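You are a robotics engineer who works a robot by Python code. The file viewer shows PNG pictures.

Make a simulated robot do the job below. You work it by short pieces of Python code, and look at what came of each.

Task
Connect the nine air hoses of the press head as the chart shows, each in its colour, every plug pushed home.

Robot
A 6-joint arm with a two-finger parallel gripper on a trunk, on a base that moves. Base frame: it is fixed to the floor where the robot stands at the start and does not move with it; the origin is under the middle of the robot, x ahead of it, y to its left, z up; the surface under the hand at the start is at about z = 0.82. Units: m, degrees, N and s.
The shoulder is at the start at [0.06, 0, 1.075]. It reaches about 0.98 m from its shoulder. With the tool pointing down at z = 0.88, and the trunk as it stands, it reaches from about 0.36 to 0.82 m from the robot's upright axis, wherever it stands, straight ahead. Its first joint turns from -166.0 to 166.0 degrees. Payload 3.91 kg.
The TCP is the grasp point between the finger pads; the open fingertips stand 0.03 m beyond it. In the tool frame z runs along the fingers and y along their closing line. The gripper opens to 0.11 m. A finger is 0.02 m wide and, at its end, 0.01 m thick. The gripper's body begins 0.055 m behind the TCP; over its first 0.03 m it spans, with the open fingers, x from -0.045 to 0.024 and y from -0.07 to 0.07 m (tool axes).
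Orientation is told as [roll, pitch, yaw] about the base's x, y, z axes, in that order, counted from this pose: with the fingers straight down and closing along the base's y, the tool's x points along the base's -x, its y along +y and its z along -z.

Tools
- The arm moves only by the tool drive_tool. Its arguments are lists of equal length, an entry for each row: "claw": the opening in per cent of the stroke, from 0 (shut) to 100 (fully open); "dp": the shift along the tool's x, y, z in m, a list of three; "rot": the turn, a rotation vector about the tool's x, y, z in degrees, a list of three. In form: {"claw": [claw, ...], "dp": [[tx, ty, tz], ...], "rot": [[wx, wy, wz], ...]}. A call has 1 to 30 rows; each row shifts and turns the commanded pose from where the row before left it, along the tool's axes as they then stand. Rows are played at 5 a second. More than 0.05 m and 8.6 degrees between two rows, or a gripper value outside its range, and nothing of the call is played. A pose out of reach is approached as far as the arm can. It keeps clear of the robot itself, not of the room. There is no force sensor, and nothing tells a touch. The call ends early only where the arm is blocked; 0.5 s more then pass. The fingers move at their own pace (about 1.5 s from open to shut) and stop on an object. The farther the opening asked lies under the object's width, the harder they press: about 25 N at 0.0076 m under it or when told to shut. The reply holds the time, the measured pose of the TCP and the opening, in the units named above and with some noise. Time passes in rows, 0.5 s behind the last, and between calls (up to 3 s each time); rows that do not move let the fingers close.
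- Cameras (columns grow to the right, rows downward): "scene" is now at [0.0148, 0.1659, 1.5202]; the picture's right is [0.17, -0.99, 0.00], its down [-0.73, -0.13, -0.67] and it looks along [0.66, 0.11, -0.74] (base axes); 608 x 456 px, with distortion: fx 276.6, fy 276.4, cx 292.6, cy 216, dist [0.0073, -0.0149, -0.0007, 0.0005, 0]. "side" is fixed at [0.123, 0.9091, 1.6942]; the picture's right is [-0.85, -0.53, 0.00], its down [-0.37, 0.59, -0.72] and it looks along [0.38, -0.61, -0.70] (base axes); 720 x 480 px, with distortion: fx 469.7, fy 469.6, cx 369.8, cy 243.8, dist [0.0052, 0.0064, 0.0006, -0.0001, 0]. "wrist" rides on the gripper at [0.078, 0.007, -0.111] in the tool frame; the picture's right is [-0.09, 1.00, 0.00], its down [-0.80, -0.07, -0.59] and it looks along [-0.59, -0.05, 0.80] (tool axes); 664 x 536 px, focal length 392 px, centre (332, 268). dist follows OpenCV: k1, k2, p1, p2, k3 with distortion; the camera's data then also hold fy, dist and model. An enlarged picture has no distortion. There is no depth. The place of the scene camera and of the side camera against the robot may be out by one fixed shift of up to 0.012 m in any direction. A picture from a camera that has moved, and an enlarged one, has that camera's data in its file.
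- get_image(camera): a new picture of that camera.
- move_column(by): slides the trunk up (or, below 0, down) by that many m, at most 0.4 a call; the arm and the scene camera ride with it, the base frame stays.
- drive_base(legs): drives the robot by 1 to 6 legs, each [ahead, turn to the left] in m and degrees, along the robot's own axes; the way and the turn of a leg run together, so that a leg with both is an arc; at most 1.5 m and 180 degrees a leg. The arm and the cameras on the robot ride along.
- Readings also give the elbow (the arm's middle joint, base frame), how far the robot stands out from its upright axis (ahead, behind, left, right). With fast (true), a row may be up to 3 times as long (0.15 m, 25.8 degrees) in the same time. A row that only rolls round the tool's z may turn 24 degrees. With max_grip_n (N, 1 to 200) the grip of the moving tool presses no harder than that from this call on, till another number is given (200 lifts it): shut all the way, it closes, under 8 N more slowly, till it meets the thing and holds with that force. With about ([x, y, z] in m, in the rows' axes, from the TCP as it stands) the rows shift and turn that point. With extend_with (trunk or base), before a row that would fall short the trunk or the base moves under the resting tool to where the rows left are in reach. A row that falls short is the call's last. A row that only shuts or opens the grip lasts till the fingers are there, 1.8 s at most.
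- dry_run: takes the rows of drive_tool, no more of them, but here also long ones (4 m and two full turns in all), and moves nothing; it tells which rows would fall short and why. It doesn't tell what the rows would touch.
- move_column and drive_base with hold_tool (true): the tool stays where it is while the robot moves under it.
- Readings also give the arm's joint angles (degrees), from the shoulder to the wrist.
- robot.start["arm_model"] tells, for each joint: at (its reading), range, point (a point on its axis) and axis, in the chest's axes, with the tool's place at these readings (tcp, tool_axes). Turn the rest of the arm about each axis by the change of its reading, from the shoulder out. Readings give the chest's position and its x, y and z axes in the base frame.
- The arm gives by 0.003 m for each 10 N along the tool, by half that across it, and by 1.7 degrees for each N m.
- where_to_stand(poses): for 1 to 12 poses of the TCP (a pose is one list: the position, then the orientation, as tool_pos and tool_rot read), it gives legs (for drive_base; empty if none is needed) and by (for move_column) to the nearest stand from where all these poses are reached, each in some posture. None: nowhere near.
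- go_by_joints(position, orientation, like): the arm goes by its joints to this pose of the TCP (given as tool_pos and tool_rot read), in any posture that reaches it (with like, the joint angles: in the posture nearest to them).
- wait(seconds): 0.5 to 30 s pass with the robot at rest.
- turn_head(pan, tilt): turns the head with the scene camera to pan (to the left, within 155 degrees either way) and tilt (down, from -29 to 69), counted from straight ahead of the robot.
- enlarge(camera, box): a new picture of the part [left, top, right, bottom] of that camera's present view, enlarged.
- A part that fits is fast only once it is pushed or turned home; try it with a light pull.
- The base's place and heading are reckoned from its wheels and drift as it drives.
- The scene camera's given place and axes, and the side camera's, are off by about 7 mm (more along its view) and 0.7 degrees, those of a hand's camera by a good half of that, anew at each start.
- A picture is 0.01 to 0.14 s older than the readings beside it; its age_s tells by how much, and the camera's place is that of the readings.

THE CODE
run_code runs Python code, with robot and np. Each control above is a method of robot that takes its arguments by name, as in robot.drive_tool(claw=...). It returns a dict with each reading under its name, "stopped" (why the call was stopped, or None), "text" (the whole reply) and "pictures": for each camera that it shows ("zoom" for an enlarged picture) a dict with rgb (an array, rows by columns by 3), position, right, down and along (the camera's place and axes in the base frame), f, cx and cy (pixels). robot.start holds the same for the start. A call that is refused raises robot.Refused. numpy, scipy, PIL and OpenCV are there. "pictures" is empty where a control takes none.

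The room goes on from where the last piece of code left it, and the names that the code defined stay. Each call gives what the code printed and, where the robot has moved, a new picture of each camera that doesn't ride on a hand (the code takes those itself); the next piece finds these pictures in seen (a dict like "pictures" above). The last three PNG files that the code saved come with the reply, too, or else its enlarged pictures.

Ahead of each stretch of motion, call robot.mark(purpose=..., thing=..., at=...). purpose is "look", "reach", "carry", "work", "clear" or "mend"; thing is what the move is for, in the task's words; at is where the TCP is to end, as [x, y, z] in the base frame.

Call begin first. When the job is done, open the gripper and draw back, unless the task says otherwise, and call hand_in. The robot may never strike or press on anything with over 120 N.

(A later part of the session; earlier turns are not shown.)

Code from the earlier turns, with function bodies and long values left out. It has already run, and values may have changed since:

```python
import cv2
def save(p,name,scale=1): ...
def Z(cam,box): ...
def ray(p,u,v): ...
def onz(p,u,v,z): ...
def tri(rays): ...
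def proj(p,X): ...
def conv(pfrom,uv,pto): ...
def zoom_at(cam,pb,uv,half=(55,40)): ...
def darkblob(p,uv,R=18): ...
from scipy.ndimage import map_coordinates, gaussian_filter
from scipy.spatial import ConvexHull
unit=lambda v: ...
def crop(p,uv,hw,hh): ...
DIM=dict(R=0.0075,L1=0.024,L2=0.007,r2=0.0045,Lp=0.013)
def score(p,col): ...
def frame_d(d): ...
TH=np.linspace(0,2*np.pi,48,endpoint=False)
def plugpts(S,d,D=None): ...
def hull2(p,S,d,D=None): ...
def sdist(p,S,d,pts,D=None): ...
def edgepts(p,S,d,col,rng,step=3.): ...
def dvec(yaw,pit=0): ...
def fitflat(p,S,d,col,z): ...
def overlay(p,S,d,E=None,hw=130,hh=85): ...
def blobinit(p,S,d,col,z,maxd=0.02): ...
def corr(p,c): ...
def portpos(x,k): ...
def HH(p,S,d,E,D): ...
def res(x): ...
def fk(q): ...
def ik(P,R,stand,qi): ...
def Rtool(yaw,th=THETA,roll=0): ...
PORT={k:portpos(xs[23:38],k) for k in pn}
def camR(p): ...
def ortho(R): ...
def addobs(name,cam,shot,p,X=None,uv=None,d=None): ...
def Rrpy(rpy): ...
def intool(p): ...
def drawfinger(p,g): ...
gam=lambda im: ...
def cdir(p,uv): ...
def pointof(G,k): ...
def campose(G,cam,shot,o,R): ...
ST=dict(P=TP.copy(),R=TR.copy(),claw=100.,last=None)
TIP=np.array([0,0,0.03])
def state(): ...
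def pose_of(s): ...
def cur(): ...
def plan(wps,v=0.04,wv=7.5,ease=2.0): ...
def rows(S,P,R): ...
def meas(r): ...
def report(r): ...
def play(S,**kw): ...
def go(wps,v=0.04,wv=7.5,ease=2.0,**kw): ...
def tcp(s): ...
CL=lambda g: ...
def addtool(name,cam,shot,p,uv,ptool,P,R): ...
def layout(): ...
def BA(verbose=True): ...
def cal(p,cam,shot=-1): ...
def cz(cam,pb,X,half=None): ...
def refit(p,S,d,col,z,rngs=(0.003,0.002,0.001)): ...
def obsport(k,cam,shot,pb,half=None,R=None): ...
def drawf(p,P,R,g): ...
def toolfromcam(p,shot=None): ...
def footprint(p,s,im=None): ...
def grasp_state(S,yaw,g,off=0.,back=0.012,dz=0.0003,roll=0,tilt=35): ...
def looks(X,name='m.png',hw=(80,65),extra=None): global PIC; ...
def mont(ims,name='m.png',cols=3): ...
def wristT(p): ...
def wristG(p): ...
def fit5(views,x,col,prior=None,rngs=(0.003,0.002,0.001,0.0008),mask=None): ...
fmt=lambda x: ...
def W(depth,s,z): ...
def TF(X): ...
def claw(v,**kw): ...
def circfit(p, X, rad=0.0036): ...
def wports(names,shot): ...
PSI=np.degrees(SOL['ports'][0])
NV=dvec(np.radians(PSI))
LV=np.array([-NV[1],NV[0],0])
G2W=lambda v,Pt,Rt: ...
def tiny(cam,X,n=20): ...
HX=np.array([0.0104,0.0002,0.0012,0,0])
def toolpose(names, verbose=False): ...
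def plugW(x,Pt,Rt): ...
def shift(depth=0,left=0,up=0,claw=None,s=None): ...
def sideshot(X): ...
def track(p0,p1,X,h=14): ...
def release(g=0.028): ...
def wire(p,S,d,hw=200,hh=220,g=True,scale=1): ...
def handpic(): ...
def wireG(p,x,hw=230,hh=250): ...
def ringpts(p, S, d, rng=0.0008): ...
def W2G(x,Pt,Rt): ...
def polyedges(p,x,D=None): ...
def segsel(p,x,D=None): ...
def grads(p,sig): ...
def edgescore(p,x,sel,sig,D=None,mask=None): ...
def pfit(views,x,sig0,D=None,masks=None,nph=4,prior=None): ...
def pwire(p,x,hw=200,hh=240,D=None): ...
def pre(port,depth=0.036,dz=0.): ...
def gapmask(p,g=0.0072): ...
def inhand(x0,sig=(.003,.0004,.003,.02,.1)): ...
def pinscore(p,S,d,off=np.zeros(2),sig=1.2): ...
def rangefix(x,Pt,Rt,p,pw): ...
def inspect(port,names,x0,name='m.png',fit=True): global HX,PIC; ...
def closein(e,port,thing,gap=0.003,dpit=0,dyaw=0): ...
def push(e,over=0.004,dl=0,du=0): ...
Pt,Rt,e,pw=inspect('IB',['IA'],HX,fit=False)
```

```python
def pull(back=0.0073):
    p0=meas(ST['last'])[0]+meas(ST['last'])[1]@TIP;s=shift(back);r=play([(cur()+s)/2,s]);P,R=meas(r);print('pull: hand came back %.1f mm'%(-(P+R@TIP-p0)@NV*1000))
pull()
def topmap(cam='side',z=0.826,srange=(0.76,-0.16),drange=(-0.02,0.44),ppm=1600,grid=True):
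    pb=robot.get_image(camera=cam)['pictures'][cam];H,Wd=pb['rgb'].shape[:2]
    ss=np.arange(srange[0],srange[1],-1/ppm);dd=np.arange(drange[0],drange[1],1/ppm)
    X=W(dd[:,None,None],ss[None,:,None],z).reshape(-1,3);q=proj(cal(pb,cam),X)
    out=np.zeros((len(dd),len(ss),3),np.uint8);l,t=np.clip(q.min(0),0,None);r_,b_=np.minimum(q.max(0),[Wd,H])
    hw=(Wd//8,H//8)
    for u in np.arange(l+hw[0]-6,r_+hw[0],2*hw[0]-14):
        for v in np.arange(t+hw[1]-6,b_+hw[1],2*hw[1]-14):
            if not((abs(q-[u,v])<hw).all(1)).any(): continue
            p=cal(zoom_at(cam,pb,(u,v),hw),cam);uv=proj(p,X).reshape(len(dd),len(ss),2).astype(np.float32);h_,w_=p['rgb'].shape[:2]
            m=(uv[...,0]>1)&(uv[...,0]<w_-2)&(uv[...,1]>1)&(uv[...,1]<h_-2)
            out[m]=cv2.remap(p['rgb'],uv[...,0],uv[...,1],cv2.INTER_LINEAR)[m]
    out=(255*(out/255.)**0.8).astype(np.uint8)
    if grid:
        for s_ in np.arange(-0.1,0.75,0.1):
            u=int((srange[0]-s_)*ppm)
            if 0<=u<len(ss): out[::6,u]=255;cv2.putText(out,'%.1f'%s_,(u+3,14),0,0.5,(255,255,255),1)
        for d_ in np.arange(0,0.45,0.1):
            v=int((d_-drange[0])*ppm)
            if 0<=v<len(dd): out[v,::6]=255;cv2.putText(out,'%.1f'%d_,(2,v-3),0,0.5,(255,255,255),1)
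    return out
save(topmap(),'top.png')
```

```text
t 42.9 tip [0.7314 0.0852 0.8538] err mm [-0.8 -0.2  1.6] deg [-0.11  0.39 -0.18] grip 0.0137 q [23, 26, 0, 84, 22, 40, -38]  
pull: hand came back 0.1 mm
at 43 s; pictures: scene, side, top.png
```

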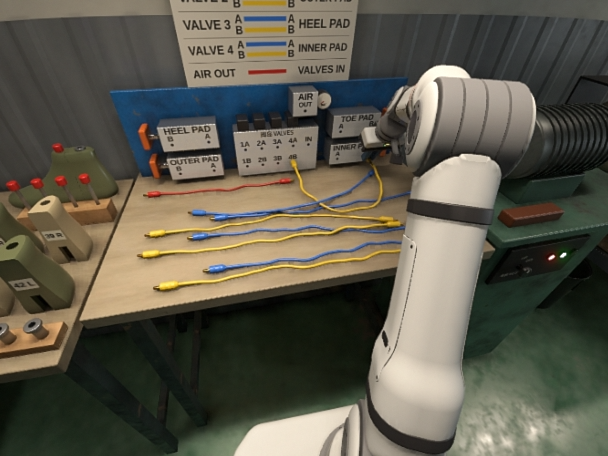

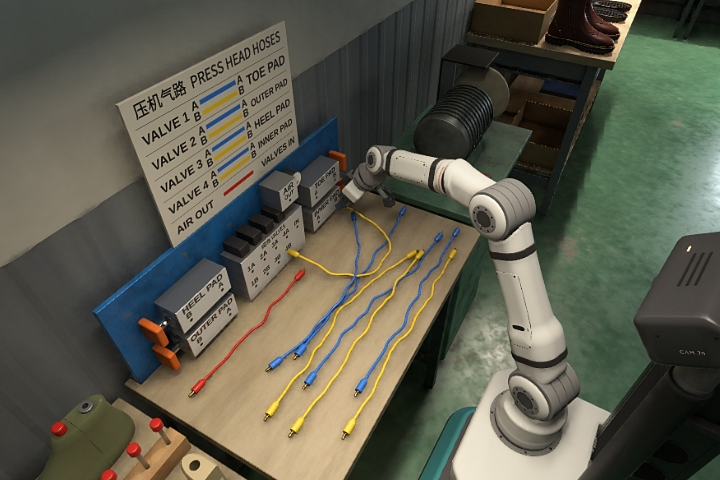

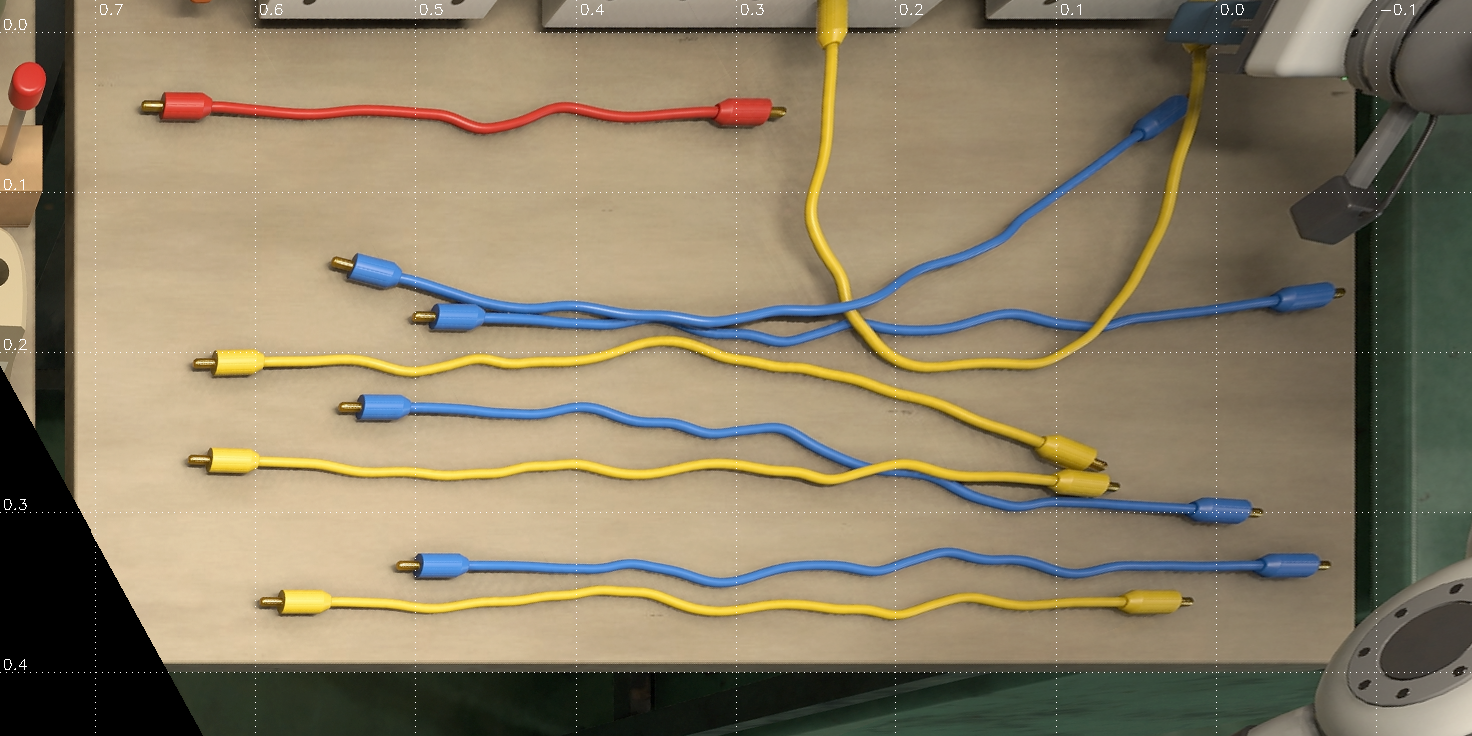

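```python
ZA=0.8285
def locate(depth,s,yaw,col,cam='side',z=None):
    z=z or ZA;pb=robot.get_image(camera=cam)['pictures'][cam];d=dvec(np.radians(yaw));C=W(depth,s,z)
    p=cz(cam,pb,C);f=fitflat(p,C+0.013*d,d,col,z);f=refit(p,f[0],f[1],col,z)
    yw=np.degrees(np.arctan2(f[1][1],f[1][0]));yw+=360*np.round((yaw-yw)/360);print('located',TF(f[0]),round(yw,1));return f[0],yw,p,f
def wlocate(S,yaw,col,z=None,pit=0):
    z=z or ZA;pb=robot.get_image(camera='wrist')['pictures']['wrist'];d=dvec(np.radians(yaw))
    p=cz('wrist',pb,S-0.012*d,(80,65));f=refit(p,S,d,col,z,(0.004,0.002,0.001))
    x0=np.r_[f[0],np.arctan2(f[1][1],f[1][0]),0]
    y,fv=pfit([p],x0,[.004,.004,.0003,.1,.005],nph=2);yf,fv2=pfit([p],y,[.01,.01,.01,.1,.3],nph=2)
    yw=np.degrees(y[3]);yw+=360*np.round((yaw-yw)/360)
    print('wrist: moved by',np.round((y[:3]-S)*1000,1),'yaw',round(yw,1),round(fv,2),'| free fit z %.4f pitch %.1f'%(yf[2],np.degrees(yf[4])),round(fv2,2))
    Pt,Rt=toolfromcam(pb);print('hand-cmd',np.round((Pt+Rt@TIP-state())*1000,1))
    return y[:3],yw,cz('wrist',pb,S-0.012*d,(130,105)),pwire(p,y)
def above(gs,h=0.055):
    s=np.array(gs,float);s[2]+=h;return s
S,yw,p,f=locate(0.150,0.527,77,'B');ov=overlay(p,*f[:3])
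gs=grasp_state(S,yw,0.026)
robot.mark(purpose='clear',thing='yellow plug in inner pad B',at=tcp(shift(0.04,0,0.06)))
release()
robot.mark(purpose='reach',thing='blue hose, first plug',at=tcp(gs))
c=CL(0.026)
r=go([shift(0.012,0,0.025),shift(0.045,0.015,0.065),[*W(0.13,0.28,0.94),40,35,0,c],above(gs,0.075)+np.r_[-0.04*LV,0,0,0,0],above(gs)],v=0.045)
S,yw,p,ov2=wlocate(S,yw,'B');gs=grasp_state(S,yw,0.026)
mont([footprint(p,gs),ov2,ov])
```

```text
located [0.1468 0.5419 0.8285] 79.0
t 43.7 tip [0.7323 0.0855 0.8547] err mm [-2.2  0.1  2.3] deg [-0.23 -0.22 -0.2 ] grip 0.0288 q [23, 26, 0, 84, 22, 40, -38]  
t 47.7 tip [0.5653 0.5675 0.8838] err mm [1.3 0.6 0. ] deg [-0.11 -0.06 -0.09] grip 0.0266 q [-16, 14, 0, 96, 37, 57, -78]  
wrist: moved by [-1.4 -1.3 -0.2] yaw 79.5 -2.03 | free fit z 0.8272 pitch 1.2 -2.1
hand-cmd [ 0.5 -0.1  0.7]
at 48 s; pictures: scene, side, m.png
```

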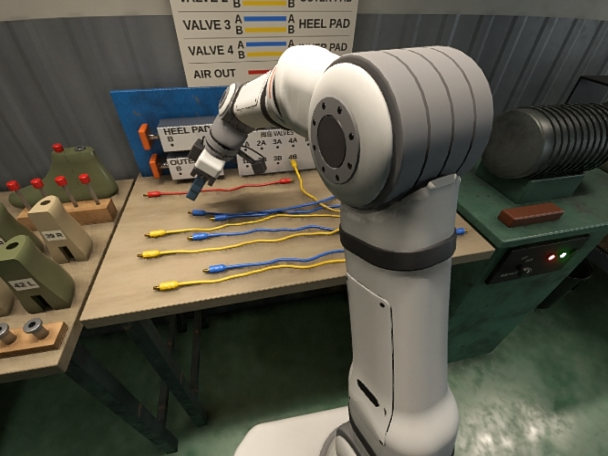

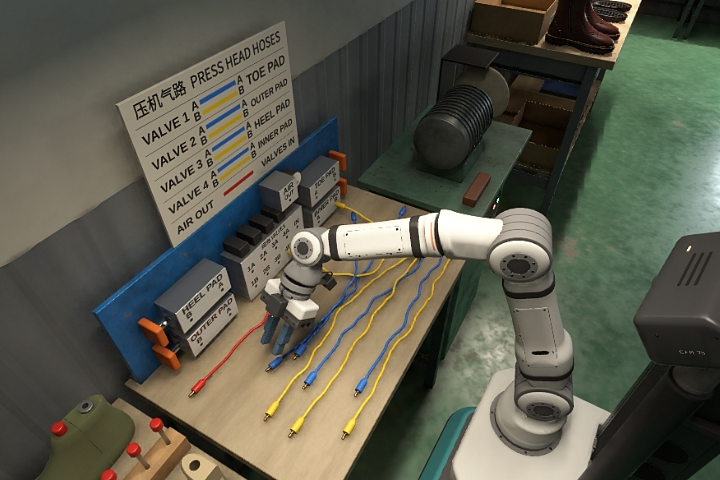

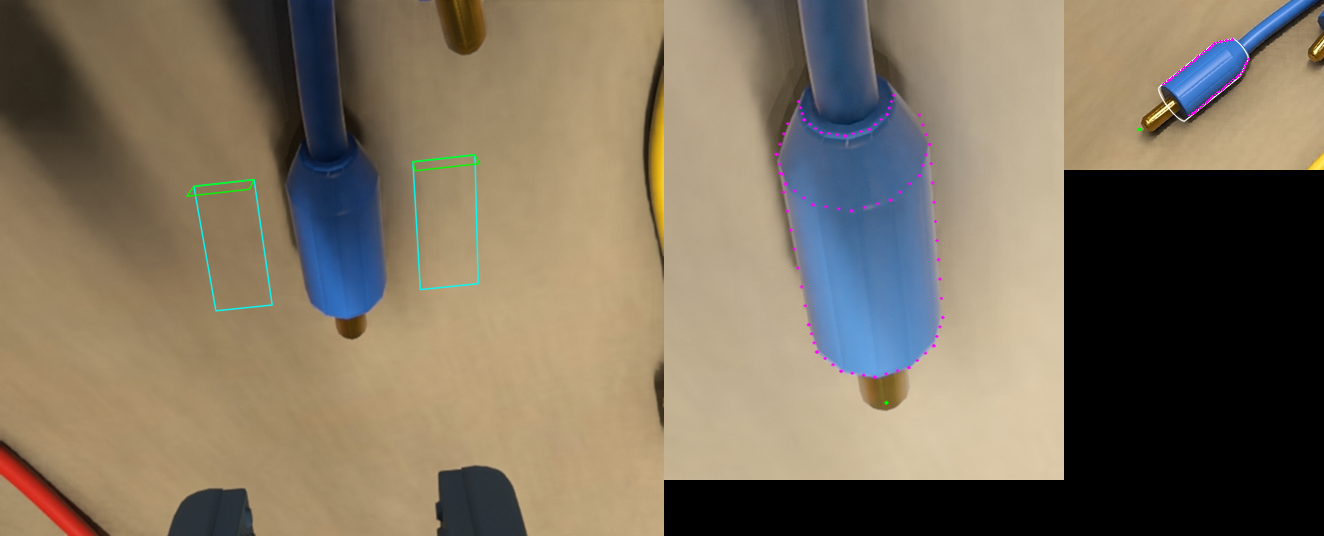

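```python
def grab(gs,check=True):
    global HX
    r=go([above(gs,0.02),gs],v=0.025,ease=1.5)
    claw(0)
    if check:
        HX,pw=inhand(np.array([0.012,0,0.0007,0,0]),(.0015,.0004,.002,.02,.1));return pwire(pw,HX,230,250)
gs=grasp_state(S,yw,0.026,back=0.0125,dz=0)
im=grab(gs)
robot.mark(purpose='carry',thing='blue hose plug to valve 4A',at=tcp(pre('4A')))
t=TF(state())
r=go([[*W(t[0],t[1],0.87),yw,35,0,0],[*W(0.17,0.51,0.96),68,35,0,0],[*W(0.21,0.45,1.01),50,35,0,0]],v=0.035)
im.save('m.png');save(topmap(ppm=1200),'top.png')
```

```text
t 48.9 tip [0.562  0.5667 0.8282] err mm [-0.7  1.5 -0.1] deg [ 0.   -0.   -0.05] grip 0.0266 q [-16, 16, 0, 102, 40, 51, -85]  
t 49.7 tip [0.5642 0.5668 0.8282] err mm [ 1.5  1.6 -0.1] deg [-0.   -0.   -0.05] grip 0.0136 q [-16, 16, 0, 102, 40, 51, -85]  
in hand [13.6  0.1 -0.7  0.2  0.2] -1.18
t 52.0 tip [0.5121 0.4826 1.0098] err mm [ 3.1 -0.4 -0.2] deg [-0.23 -0.12 -0.07] grip 0.0136 q [-13, -6, 0, 100, 22, 58, -42]
at 52 s; pictures: scene, side, m.png, top.png
```

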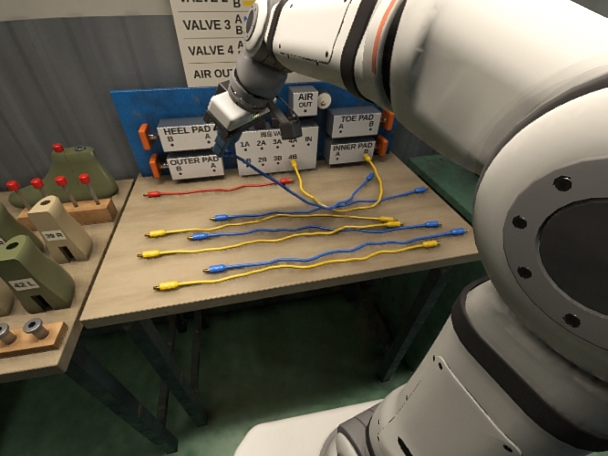

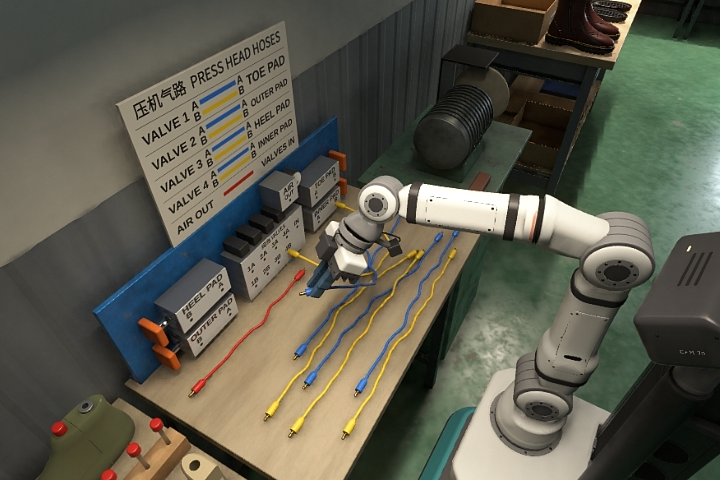

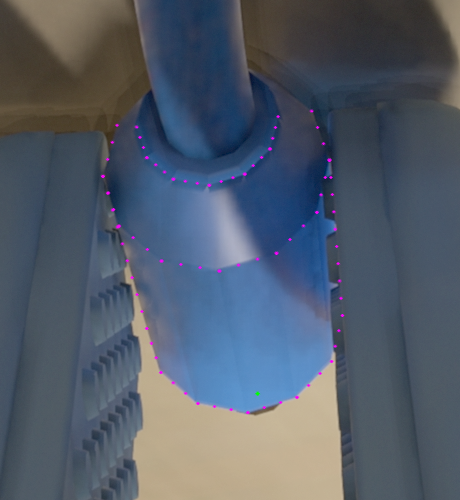

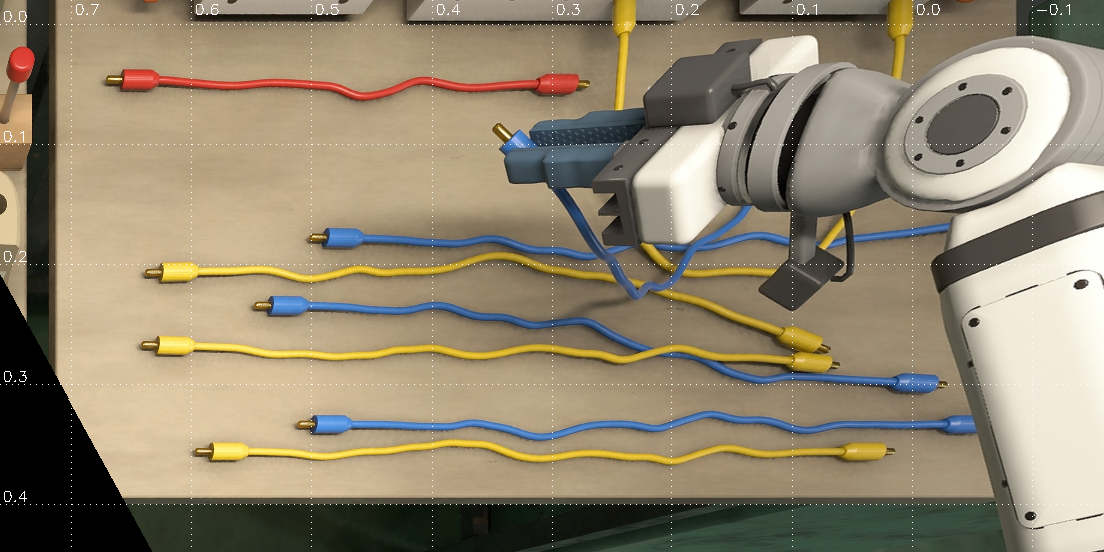

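```python
save(Z('scene',[200,110,440,290]),'z1.png',2)
save(topmap('scene',srange=(0.5,-0.12),drange=(-0.02,0.32),ppm=1400),'top.png')
```

```text
at 52 s; pictures: z1.png, top.png
```

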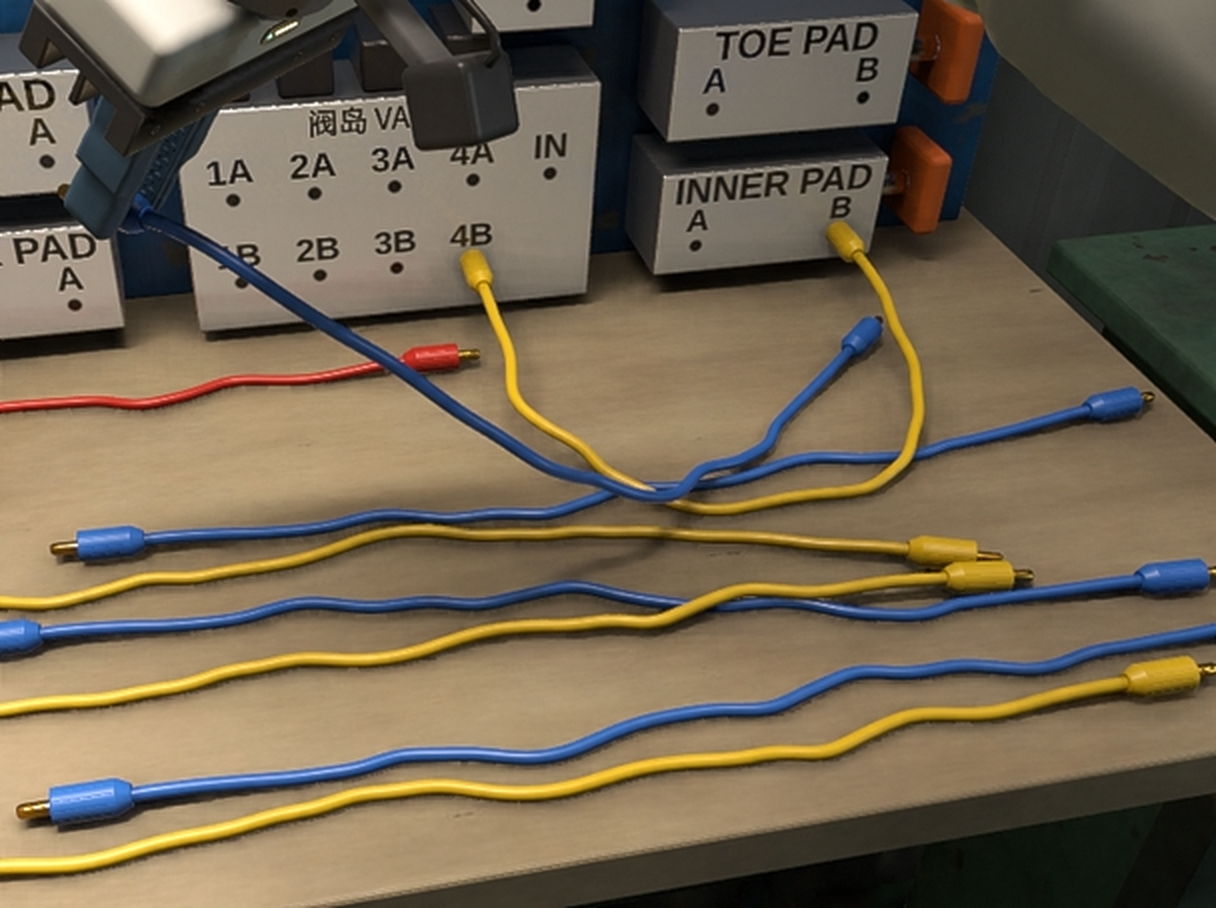

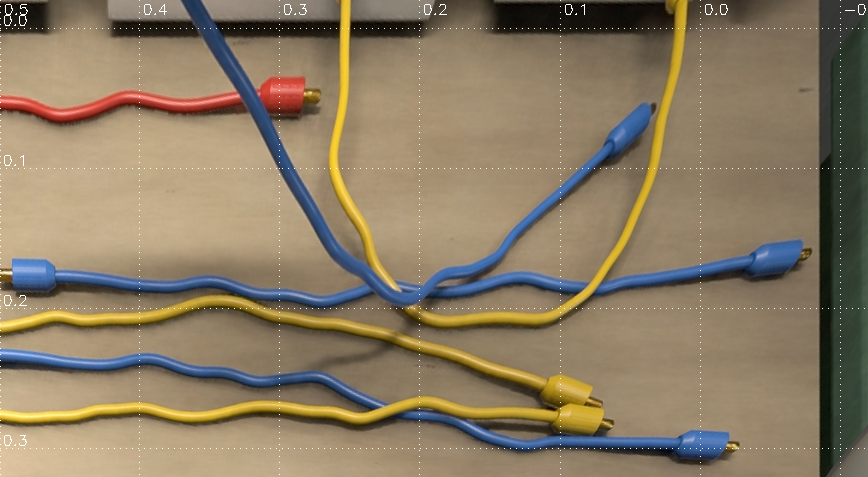

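```python
r=go([[*W(0.30,0.44,1.01),30,35,0,0],[*W(0.27,0.34,1.0),10,35,0,0],[*W(0.14,0.272,0.945),PSI,35,0,0],pre('4A',0.065,0.0),pre('4A',0.035)],v=0.035)
Pt,Rt,e,pw=inspect('4A',['4A','3A','2A','1A','IN','TA'],HX)
```

```text
t 55.9 tip [0.6973 0.3092 0.9082] err mm [ 2.1 -0.7 -0.2] deg [-0.09  0.09 -0.08] grip 0.0136 q [0, 13, 0, 93, 2, 38, -3]  
in hand [14.6  0.2 -1.1  0.7  0.5] -1.19
ports ['4A', '3A', '2A', '1A', 'IN', 'TA'] shift [-0.18  0.15  0.41] cost 0.7
side view: score 0.60 range -4.1 mm, across -0.50 mm [10.9  0.4  0.7  0.7  0.5]
pin tip depth,left,up mm [8.5 0.8 2.2] shoulder [22.5  0.6  2. ] yaw,pitch [0.7 0.6] hand-cmd [-1.6  0.3  1.4]
at 56 s; pictures: scene, side, m.png
```

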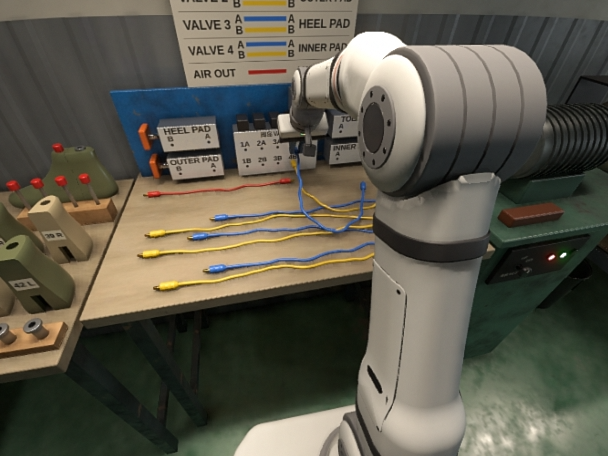

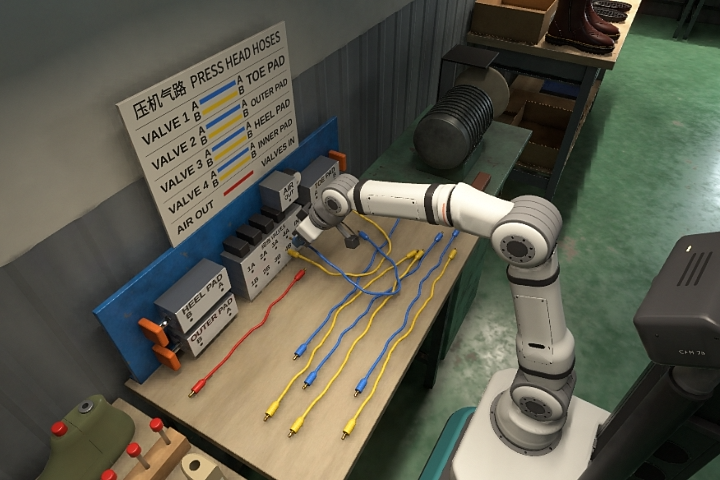

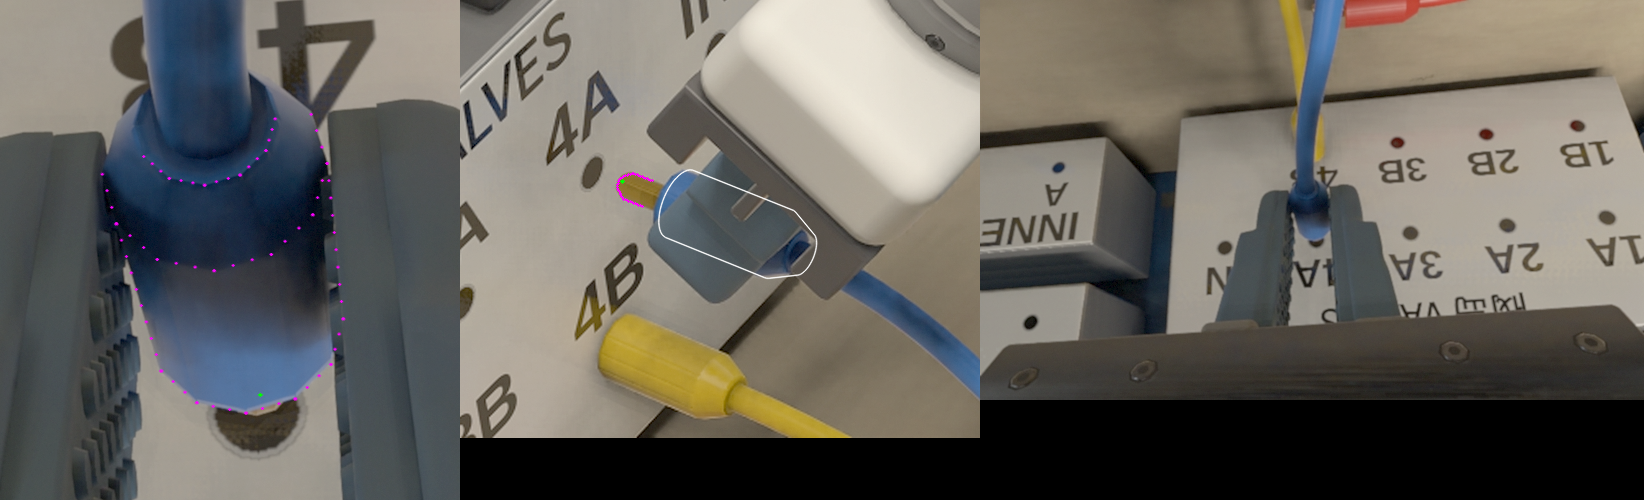

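```python
DIM['Lp']=0.013
def pinscore(p,S,d,off=np.zeros(2),sig=1.2):
    u,v=frame_d(d);c=np.outer(np.cos(TH),u)+np.outer(np.sin(TH),v)
    q=proj(p,np.vstack([S+0.002*d+0.0028*c,S+0.0112*d+0.0028*c,S+0.013*d+0.0015*c]));h=ConvexHull(q);V=q[h.vertices];V=np.vstack([V,V[:1]])
    L=np.r_[0,np.cumsum(np.linalg.norm(np.diff(V,axis=0),axis=1))];t=np.linspace(0,L[-1],90,endpoint=False);X=np.c_[np.interp(t,L,V[:,0]),np.interp(t,L,V[:,1])]
    N=h.equations[(X@h.equations[:,:2].T+h.equations[:,2]).argmax(1),:2]
    a0,a1=proj(p,S),proj(p,S+0.013*d);k=((X-a0)@(a1-a0))/((a1-a0)@(a1-a0))>0.55;X=X[k]+off;N=N[k]
    if 'brass' not in p:
        im=p['rgb'].astype(float);p['brass']=gaussian_filter(np.clip((im[...,0]-im[...,2])/(im[...,0]+im[...,2]+30),0,0.5)*2-0.5*np.log(im[...,2]+25),1.0)
    f=lambda Y:map_coordinates(p['brass'],Y.T[::-1],order=1,mode='nearest')
    return np.clip(f(X-1.5*N)-f(X+1.5*N),-0.3,0.9).mean(),X
def push(e,over=0.004,dl=0,du=0):
    a_=shift(-min(e[0],0.003)*0.8,-e[1]+dl,-e[2]+du);b_=shift(-e[0]-0.004,-e[1]+dl,-e[2]+du);c_=shift(-e[0]-0.013-over,-e[1]+dl,-e[2]+du)
    m=(b_+c_)/2
    return play([a_,(a_+b_)/2,b_,(b_+m)/2,m,(m+c_)/2,c_,c_])
def seat(e,port,names,thing):
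    closein(e,port,thing,gap=0.0035)
    Pt,Rt,e,pw=inspect(port,names,HX,name='m1.png')
    if max(abs(e[1]),abs(e[2]))>0.0016 or not 0.001<e[0]<0.007: print('NOT LINED UP');return False,e
    push(e)
    Pt,Rt,e,pw=inspect(port,[n for n in names if n!=port],HX,fit=False,name='m2.png')
    if e[0]>-0.0115: print('NOT HOME');return False,e
    pull();return True,e
Pt,Rt,e,pw=inspect('4A',['4A','3A','2A','1A','IN','TA'],HX)
ok,e=seat(e,'4A',['4A','3A','2A','1A','IN','TA'],'push blue plug into valve 4A')
save(topmap(ppm=1200),'top.png')
```

```text
in hand [12.1  0.3 -0.1  0.5 -0.2] -1.16
ports ['4A', '3A', '2A', '1A', 'IN', 'TA'] shift [-0.18  0.15  0.41] cost 0.7
side view: score 0.83 range +0.7 mm, across +0.25 mm [12.8  0.3 -0.4  0.5 -0.2]
pin tip depth,left,up mm [7.8 0.6 0.9] shoulder [20.8  0.5  0.9] yaw,pitch [ 0.5 -0.2] hand-cmd [-1.5  0.3  1.4]
t 56.9 tip [0.7005 0.3098 0.9087] err mm [1.  0.3 1.2] deg [-0.09  0.09 -0.08] grip 0.0136 q [0, 14, 0, 93, 2, 39, -3]  
in hand [13.1  0.2 -0.5  0.6  0.1] -1.12
ports ['4A', '3A', '2A', '1A', 'IN', 'TA'] shift [-1.59 -0.29  2.11] cost 5.5
side view: score 0.81 range -0.2 mm, across +0.00 mm [13.   0.2 -0.4  0.6  0.1]
pin tip depth,left,up mm [ 3.9 -0.1  0.3] shoulder [16.9 -0.2  0.3] yaw,pitch [ 0.5 -0. ] hand-cmd [-0.9  0.2  1.7]
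t 58.9 tip [0.7172 0.3103 0.9091] err mm [-2.9 -0.6  2.2] deg [-0.13  0.69  0.02] grip 0.0136 q [0, 17, 0, 89, 2, 40, -3]  
ports ['3A', '2A', 'IN', 'TA'] shift [-2.33  0.19  0.77] cost 3.9
pin tip depth,left,up mm [-13.1   0.2  -0.5] shoulder [-0.1  0.1 -0.4] yaw,pitch [ 0.6 -0.6] hand-cmd [3.  0.4 1.4]
t 59.4 tip [0.7174 0.3101 0.9081] err mm [ 4.2 -0.5  0.9] deg [ 0.02 -0.3  -0.02] grip 0.0136 q [0, 16, 0, 90, 2, 39, -3]  
pull: hand came back -0.2 mm
at 59 s; pictures: scene, side, m1.png, m2.png, top.png
```

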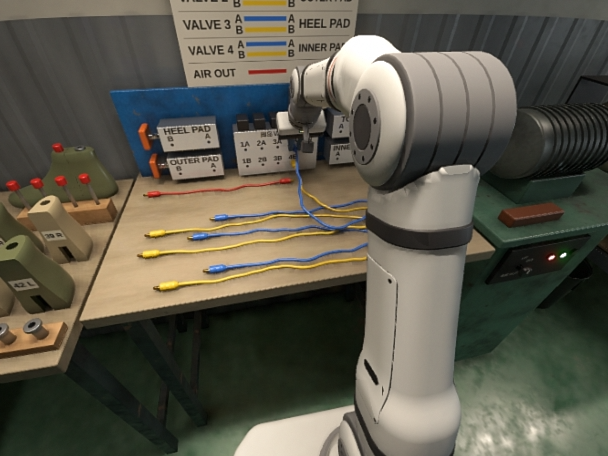

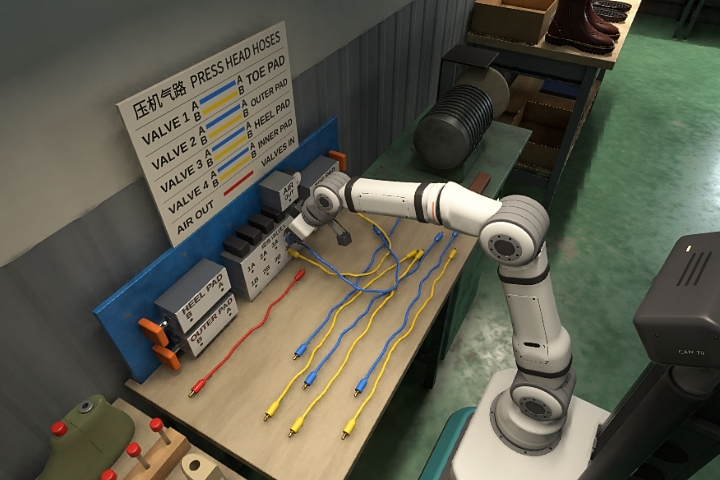

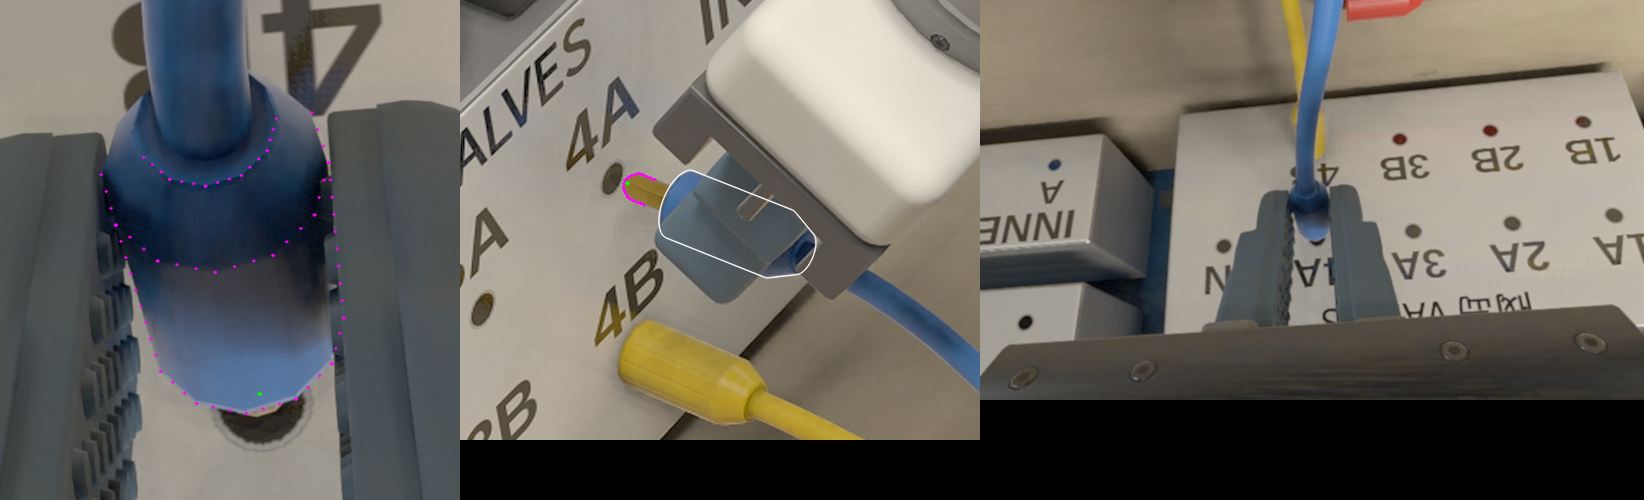

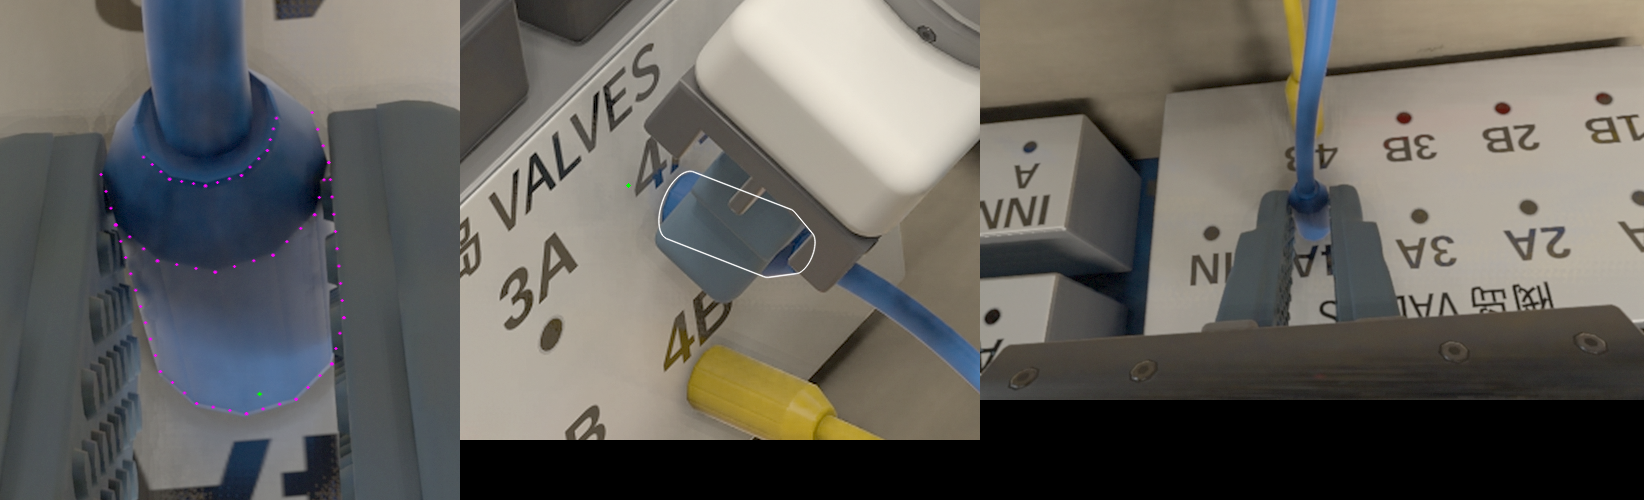

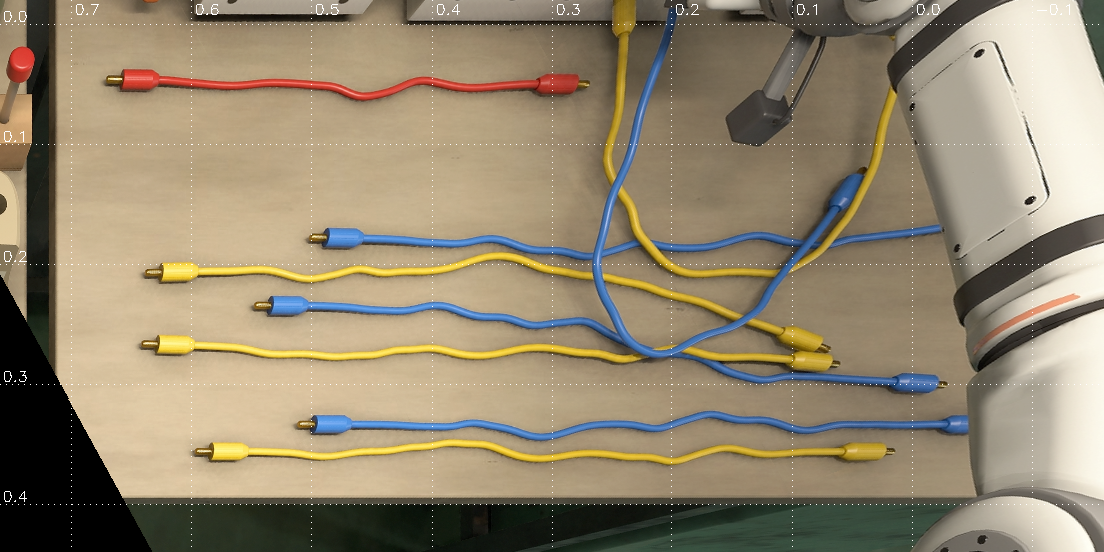

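```python
S,yw,p,f=locate(0.138,0.053,-23,'B')
pb=robot.get_image(camera='side')['pictures']['side'];p=cz('side',pb,S,(36,24))
mont([overlay(p,*f[:2],None,360,240),topmap(srange=(0.16,-0.04),drange=(0.04,0.24),ppm=2500)])
```

```text
located [0.1292 0.0532 0.8285] -22.2
at 59 s; pictures: m.png
```

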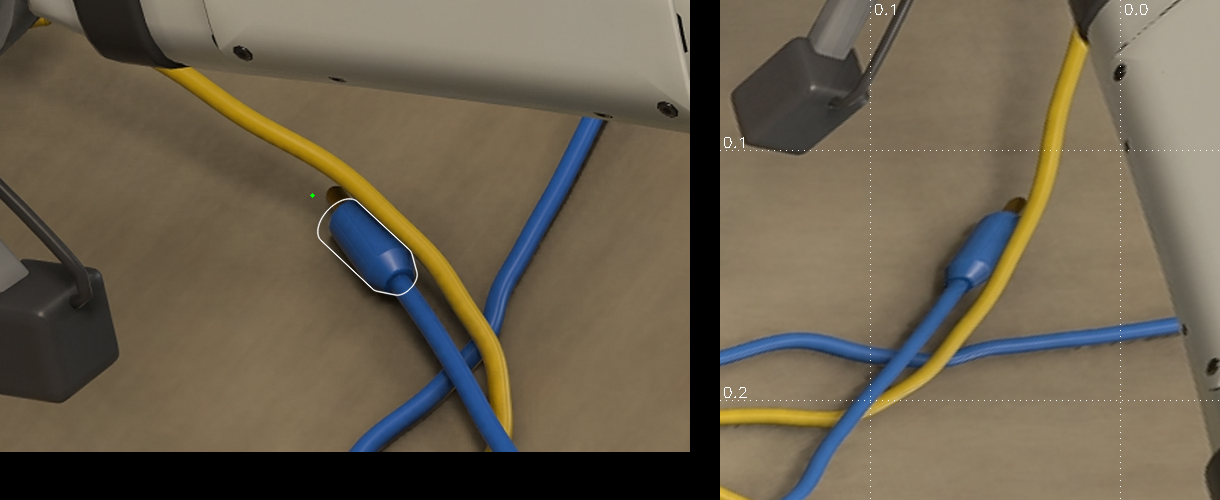

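```python
robot.mark(purpose='clear',thing='blue plug in valve 4A',at=tcp(shift(0.04,0,0.06)))
release()
end=[*W(0.125,0.058,0.885),-27,35,0,CL(0.024)]
robot.mark(purpose='reach',thing='blue hose, second plug',at=tcp(grasp_state(W(0.127,0.048,ZA),-27,0.024)))
r=go([shift(0.012,0,0.022),shift(0.04,-0.02,0.045),[*W(0.105,0.12,0.935),-15,35,0,CL(0.024)],end],v=0.04)
o=looks(W(0.135,0.052,0.83),hw=(130,105));mont([gam(o['wrist']['rgb']),o['side']['rgb'],o['scene']['rgb']])
```

```text
t 60.1 tip [0.7156 0.3106 0.9081] err mm [ 0.5 -0.1  1. ] deg [0.08 0.01 0.03] grip 0.0278 q [0, 16, 0, 90, 2, 39, -3]  
t 62.3 tip [0.6179 0.0942 0.8865] err mm [-0.7 -3.   1.4] deg [-0.06 -0.3  -0.14] grip 0.0237 q [18, 8, 0, 104, -11, 34, 18]
at 62 s; pictures: scene, side, m.png
```

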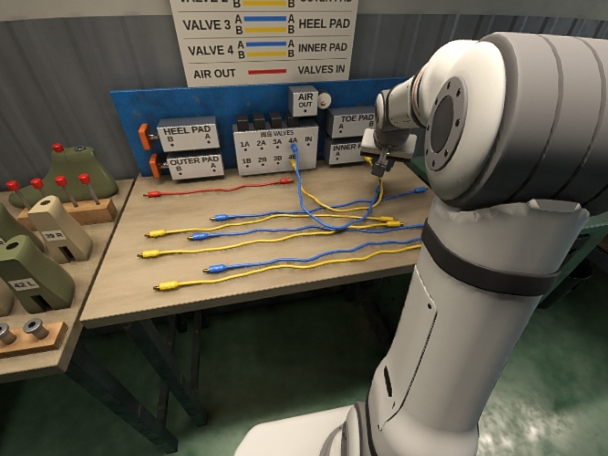

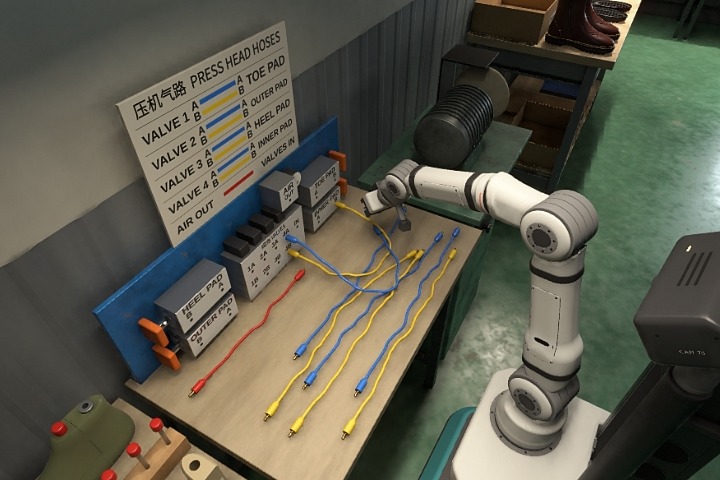

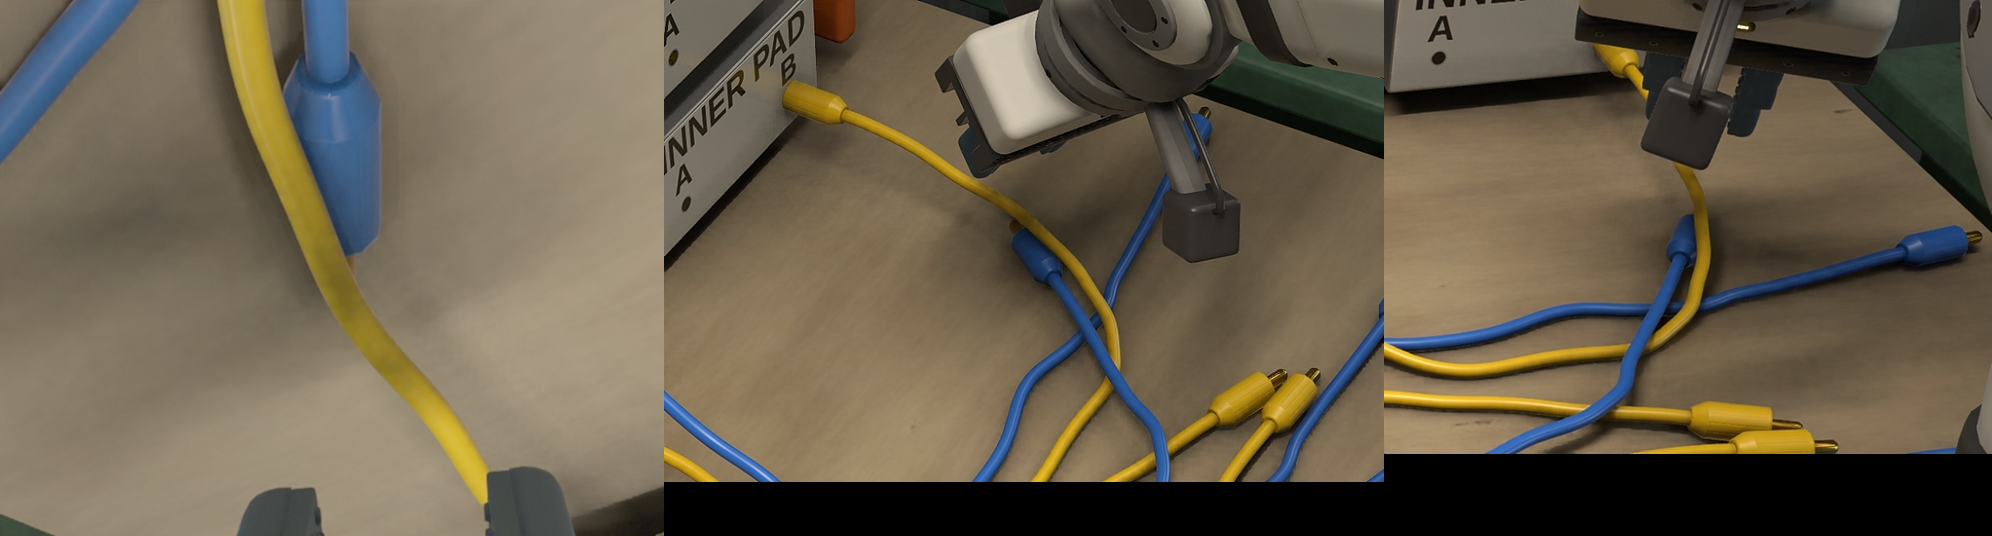

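```python
pw,ps,pc=o['wrist'],o['side'],o['scene']
def hosetri(pa,uv,pb,col,zr=(0.82,0.90)):
    zs=np.arange(zr[0],zr[1],0.0003);X=np.array([onz(pa,*uv,z) for z in zs]);q=proj(pb,X)
    dt=cv2.distanceTransform((score(pb,col)>0.5).astype(np.uint8),cv2.DIST_L2,5);v=map_coordinates(gaussian_filter(dt,1),q.T[::-1],order=1)
    return X[v.argmax()],v.max()
YH=[]
for uv in [(243,10),(255,80),(280,150),(312,230),(350,310),(410,395),(465,465)]:
    X,v=hosetri(pw,uv,ps,'Y');YH.append(X);print(TF(X),round(v,1))
ta=tri([ray(pw,328,62),ray(ps,1052-664,274),ray(pc,1680-1384,257)]);print('tail',TF(ta[0]),ta[1])
x0=np.r_[ta[0]+0.03*dvec(np.radians(-28),-0.12),np.radians(-28),-0.12]
mk=lambda p:(lambda X:1.*(map_coordinates(cv2.dilate((score(p,'Y')>0.5).astype(np.uint8),np.ones((7,7))).astype(np.float32),X.T[::-1],order=0,mode='nearest')<0.5))
def colmask(p,col,k=7):
    m=cv2.dilate((score(p,col)>0.5).astype(np.uint8),np.ones((k,k)))
    return lambda X:1.-m[np.clip(X[:,1].astype(int),0,m.shape[0]-1),np.clip(X[:,0].astype(int),0,m.shape[1]-1)]
y,fv=pfit([pw,ps],x0,[.004,.004,.004,.1,.15],masks=[colmask(pw,'Y'),colmask(ps,'Y',5)],nph=2);print(fmt(y),TF(y[:3]),fv)
d=dvec(y[3],y[4]);l=np.array([-np.sin(y[3]),np.cos(y[3]),0]);dh=dvec(y[3])
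for X in YH: print('along %.0f left %.0f height %.0f'%((X-y[:3])@dh*1000,(X-y[:3])@l*1000,(X[2]-0.821)*1000))
mont([pwire(pw,y),pwire(ps,y,120,120),pwire(pc,y,120,120)])
```

```text
[0.1719 0.0676 0.8335] 5.6
[0.1645 0.0626 0.8347] 5.5
[0.1558 0.059  0.8371] 5.1
[0.1435 0.0543 0.8395] 4.8
[0.1286 0.0497 0.8425] 5.0
[0.1012 0.0425 0.8413] 5.2
[0.0809 0.0416 0.847 ] 5.6
tail [0.1564 0.069  0.8308] [np.float64(0.0014193128899021876), np.float64(0.0015792697873066625), np.float64(0.00017407662051663046)]
[615.2  89.8 823.6 -27.1  -5.9] [0.1288 0.0507 0.8236] -2.691740921027948
along -46 left -7 height 12
along -37 left -8 height 14
along -27 left -7 height 16
along -15 left -4 height 18
along 1 left -1 height 21
along 28 left 7 height 20
along 46 left 17 height 26
at 62 s; pictures: m.png
```

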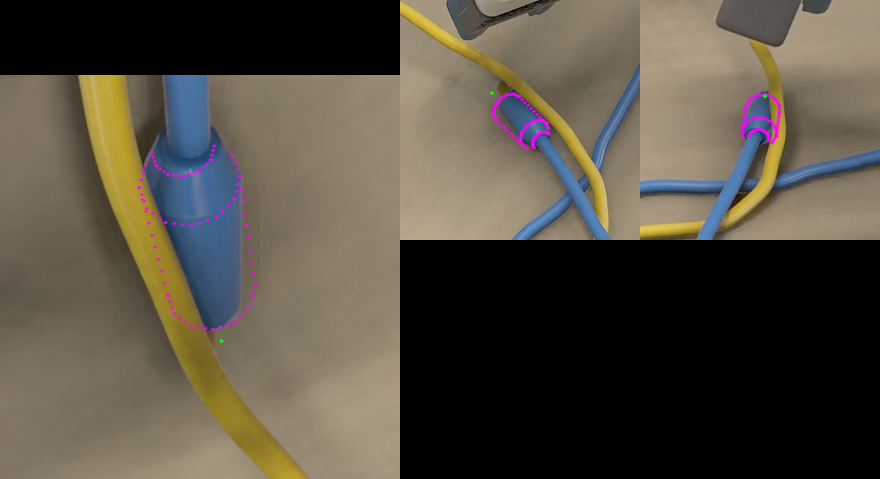

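```python
best=None
for yw in (-30,-34):
  for pit in (-4,-10):
    S0=onz(pw,345,222,0.829);x0=np.r_[S0,np.radians(yw),np.radians(pit)]
    y,fv=pfit([pw,ps],x0,[.004,.004,.0007,.1,.15],masks=[colmask(pw,'Y'),colmask(ps,'Y',5)],nph=2);print(fmt(y),TF(y[:3]),fv)
    if best is None or fv<best[1]: best=(y,fv)
y=best[0];l=np.array([-np.sin(y[3]),np.cos(y[3]),0]);dh=dvec(y[3])
for X in YH: print('along %.0f left %.0f height %.0f'%((X-y[:3])@dh*1000,(X-y[:3])@l*1000,(X[2]-0.821)*1000))
mont([pwire(pw,y),pwire(ps,y,120,120),pwire(pc,y,120,120)])
```

```text
[611.8  89.  827.2 -34.1  -3.8] [0.1323 0.0501 0.8272] -2.59832181097707
[611.5  89.6 827.7 -32.7  -2.8] [0.1325 0.0508 0.8277] -2.5346184882348086
[611.1  89.4 827.4 -35.7  -5.2] [0.133  0.0506 0.8274] -2.46044782338652
[609.8  91.  828.5 -36.1  -6.6] [0.1341 0.0523 0.8285] -2.3250010404723476
along -42 left -10 height 12
along -33 left -10 height 14
along -24 left -7 height 16
along -11 left -4 height 18
along 3 left 2 height 21
along 29 left 13 height 20
along 46 left 25 height 26
at 62 s; pictures: m.png
```

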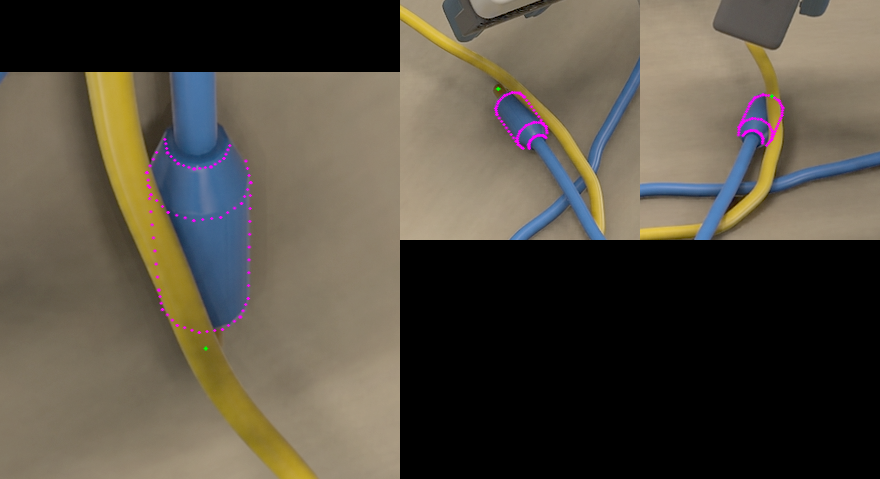

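```python
S=W(0.1325,0.0505,0.8283);yw=-34;dh=dvec(np.radians(yw));l=np.array([-dh[1],dh[0],0])
def rel(al,le,h,g=0.024,tilt=33): 
    X=S+al*dh+le*l;return [X[0],X[1],0.821+h,yw,tilt,0,CL(g)]
off=np.array([-0.0007,-0.002,0.0005]);ST['P']=ST['P']+off
robot.mark(purpose='reach',thing='blue hose, second plug (nudging the yellow hose aside)',at=tcp(rel(-0.012,0,0.008)))
r=go([rel(0.022,0.043,0.042),rel(0.026,0.043,0.018),rel(0.026,0.036,0.012),rel(0.026,0.015,0.0115),rel(0.024,0.0,0.0115)],v=0.016)
o=looks(S-0.005*dh,hw=(130,105));mont([gam(o['wrist']['rgb']),o['side']['rgb'],o['scene']['rgb']])
```

```text
t 64.7 tip [0.6302 0.077  0.8328] err mm [-1.4  1.1  0.2] deg [ 0.03 -0.26  0.31] grip 0.0234 q [18, 14, 0, 105, -18, 31, 30]
at 65 s; pictures: scene, side, m.png
```

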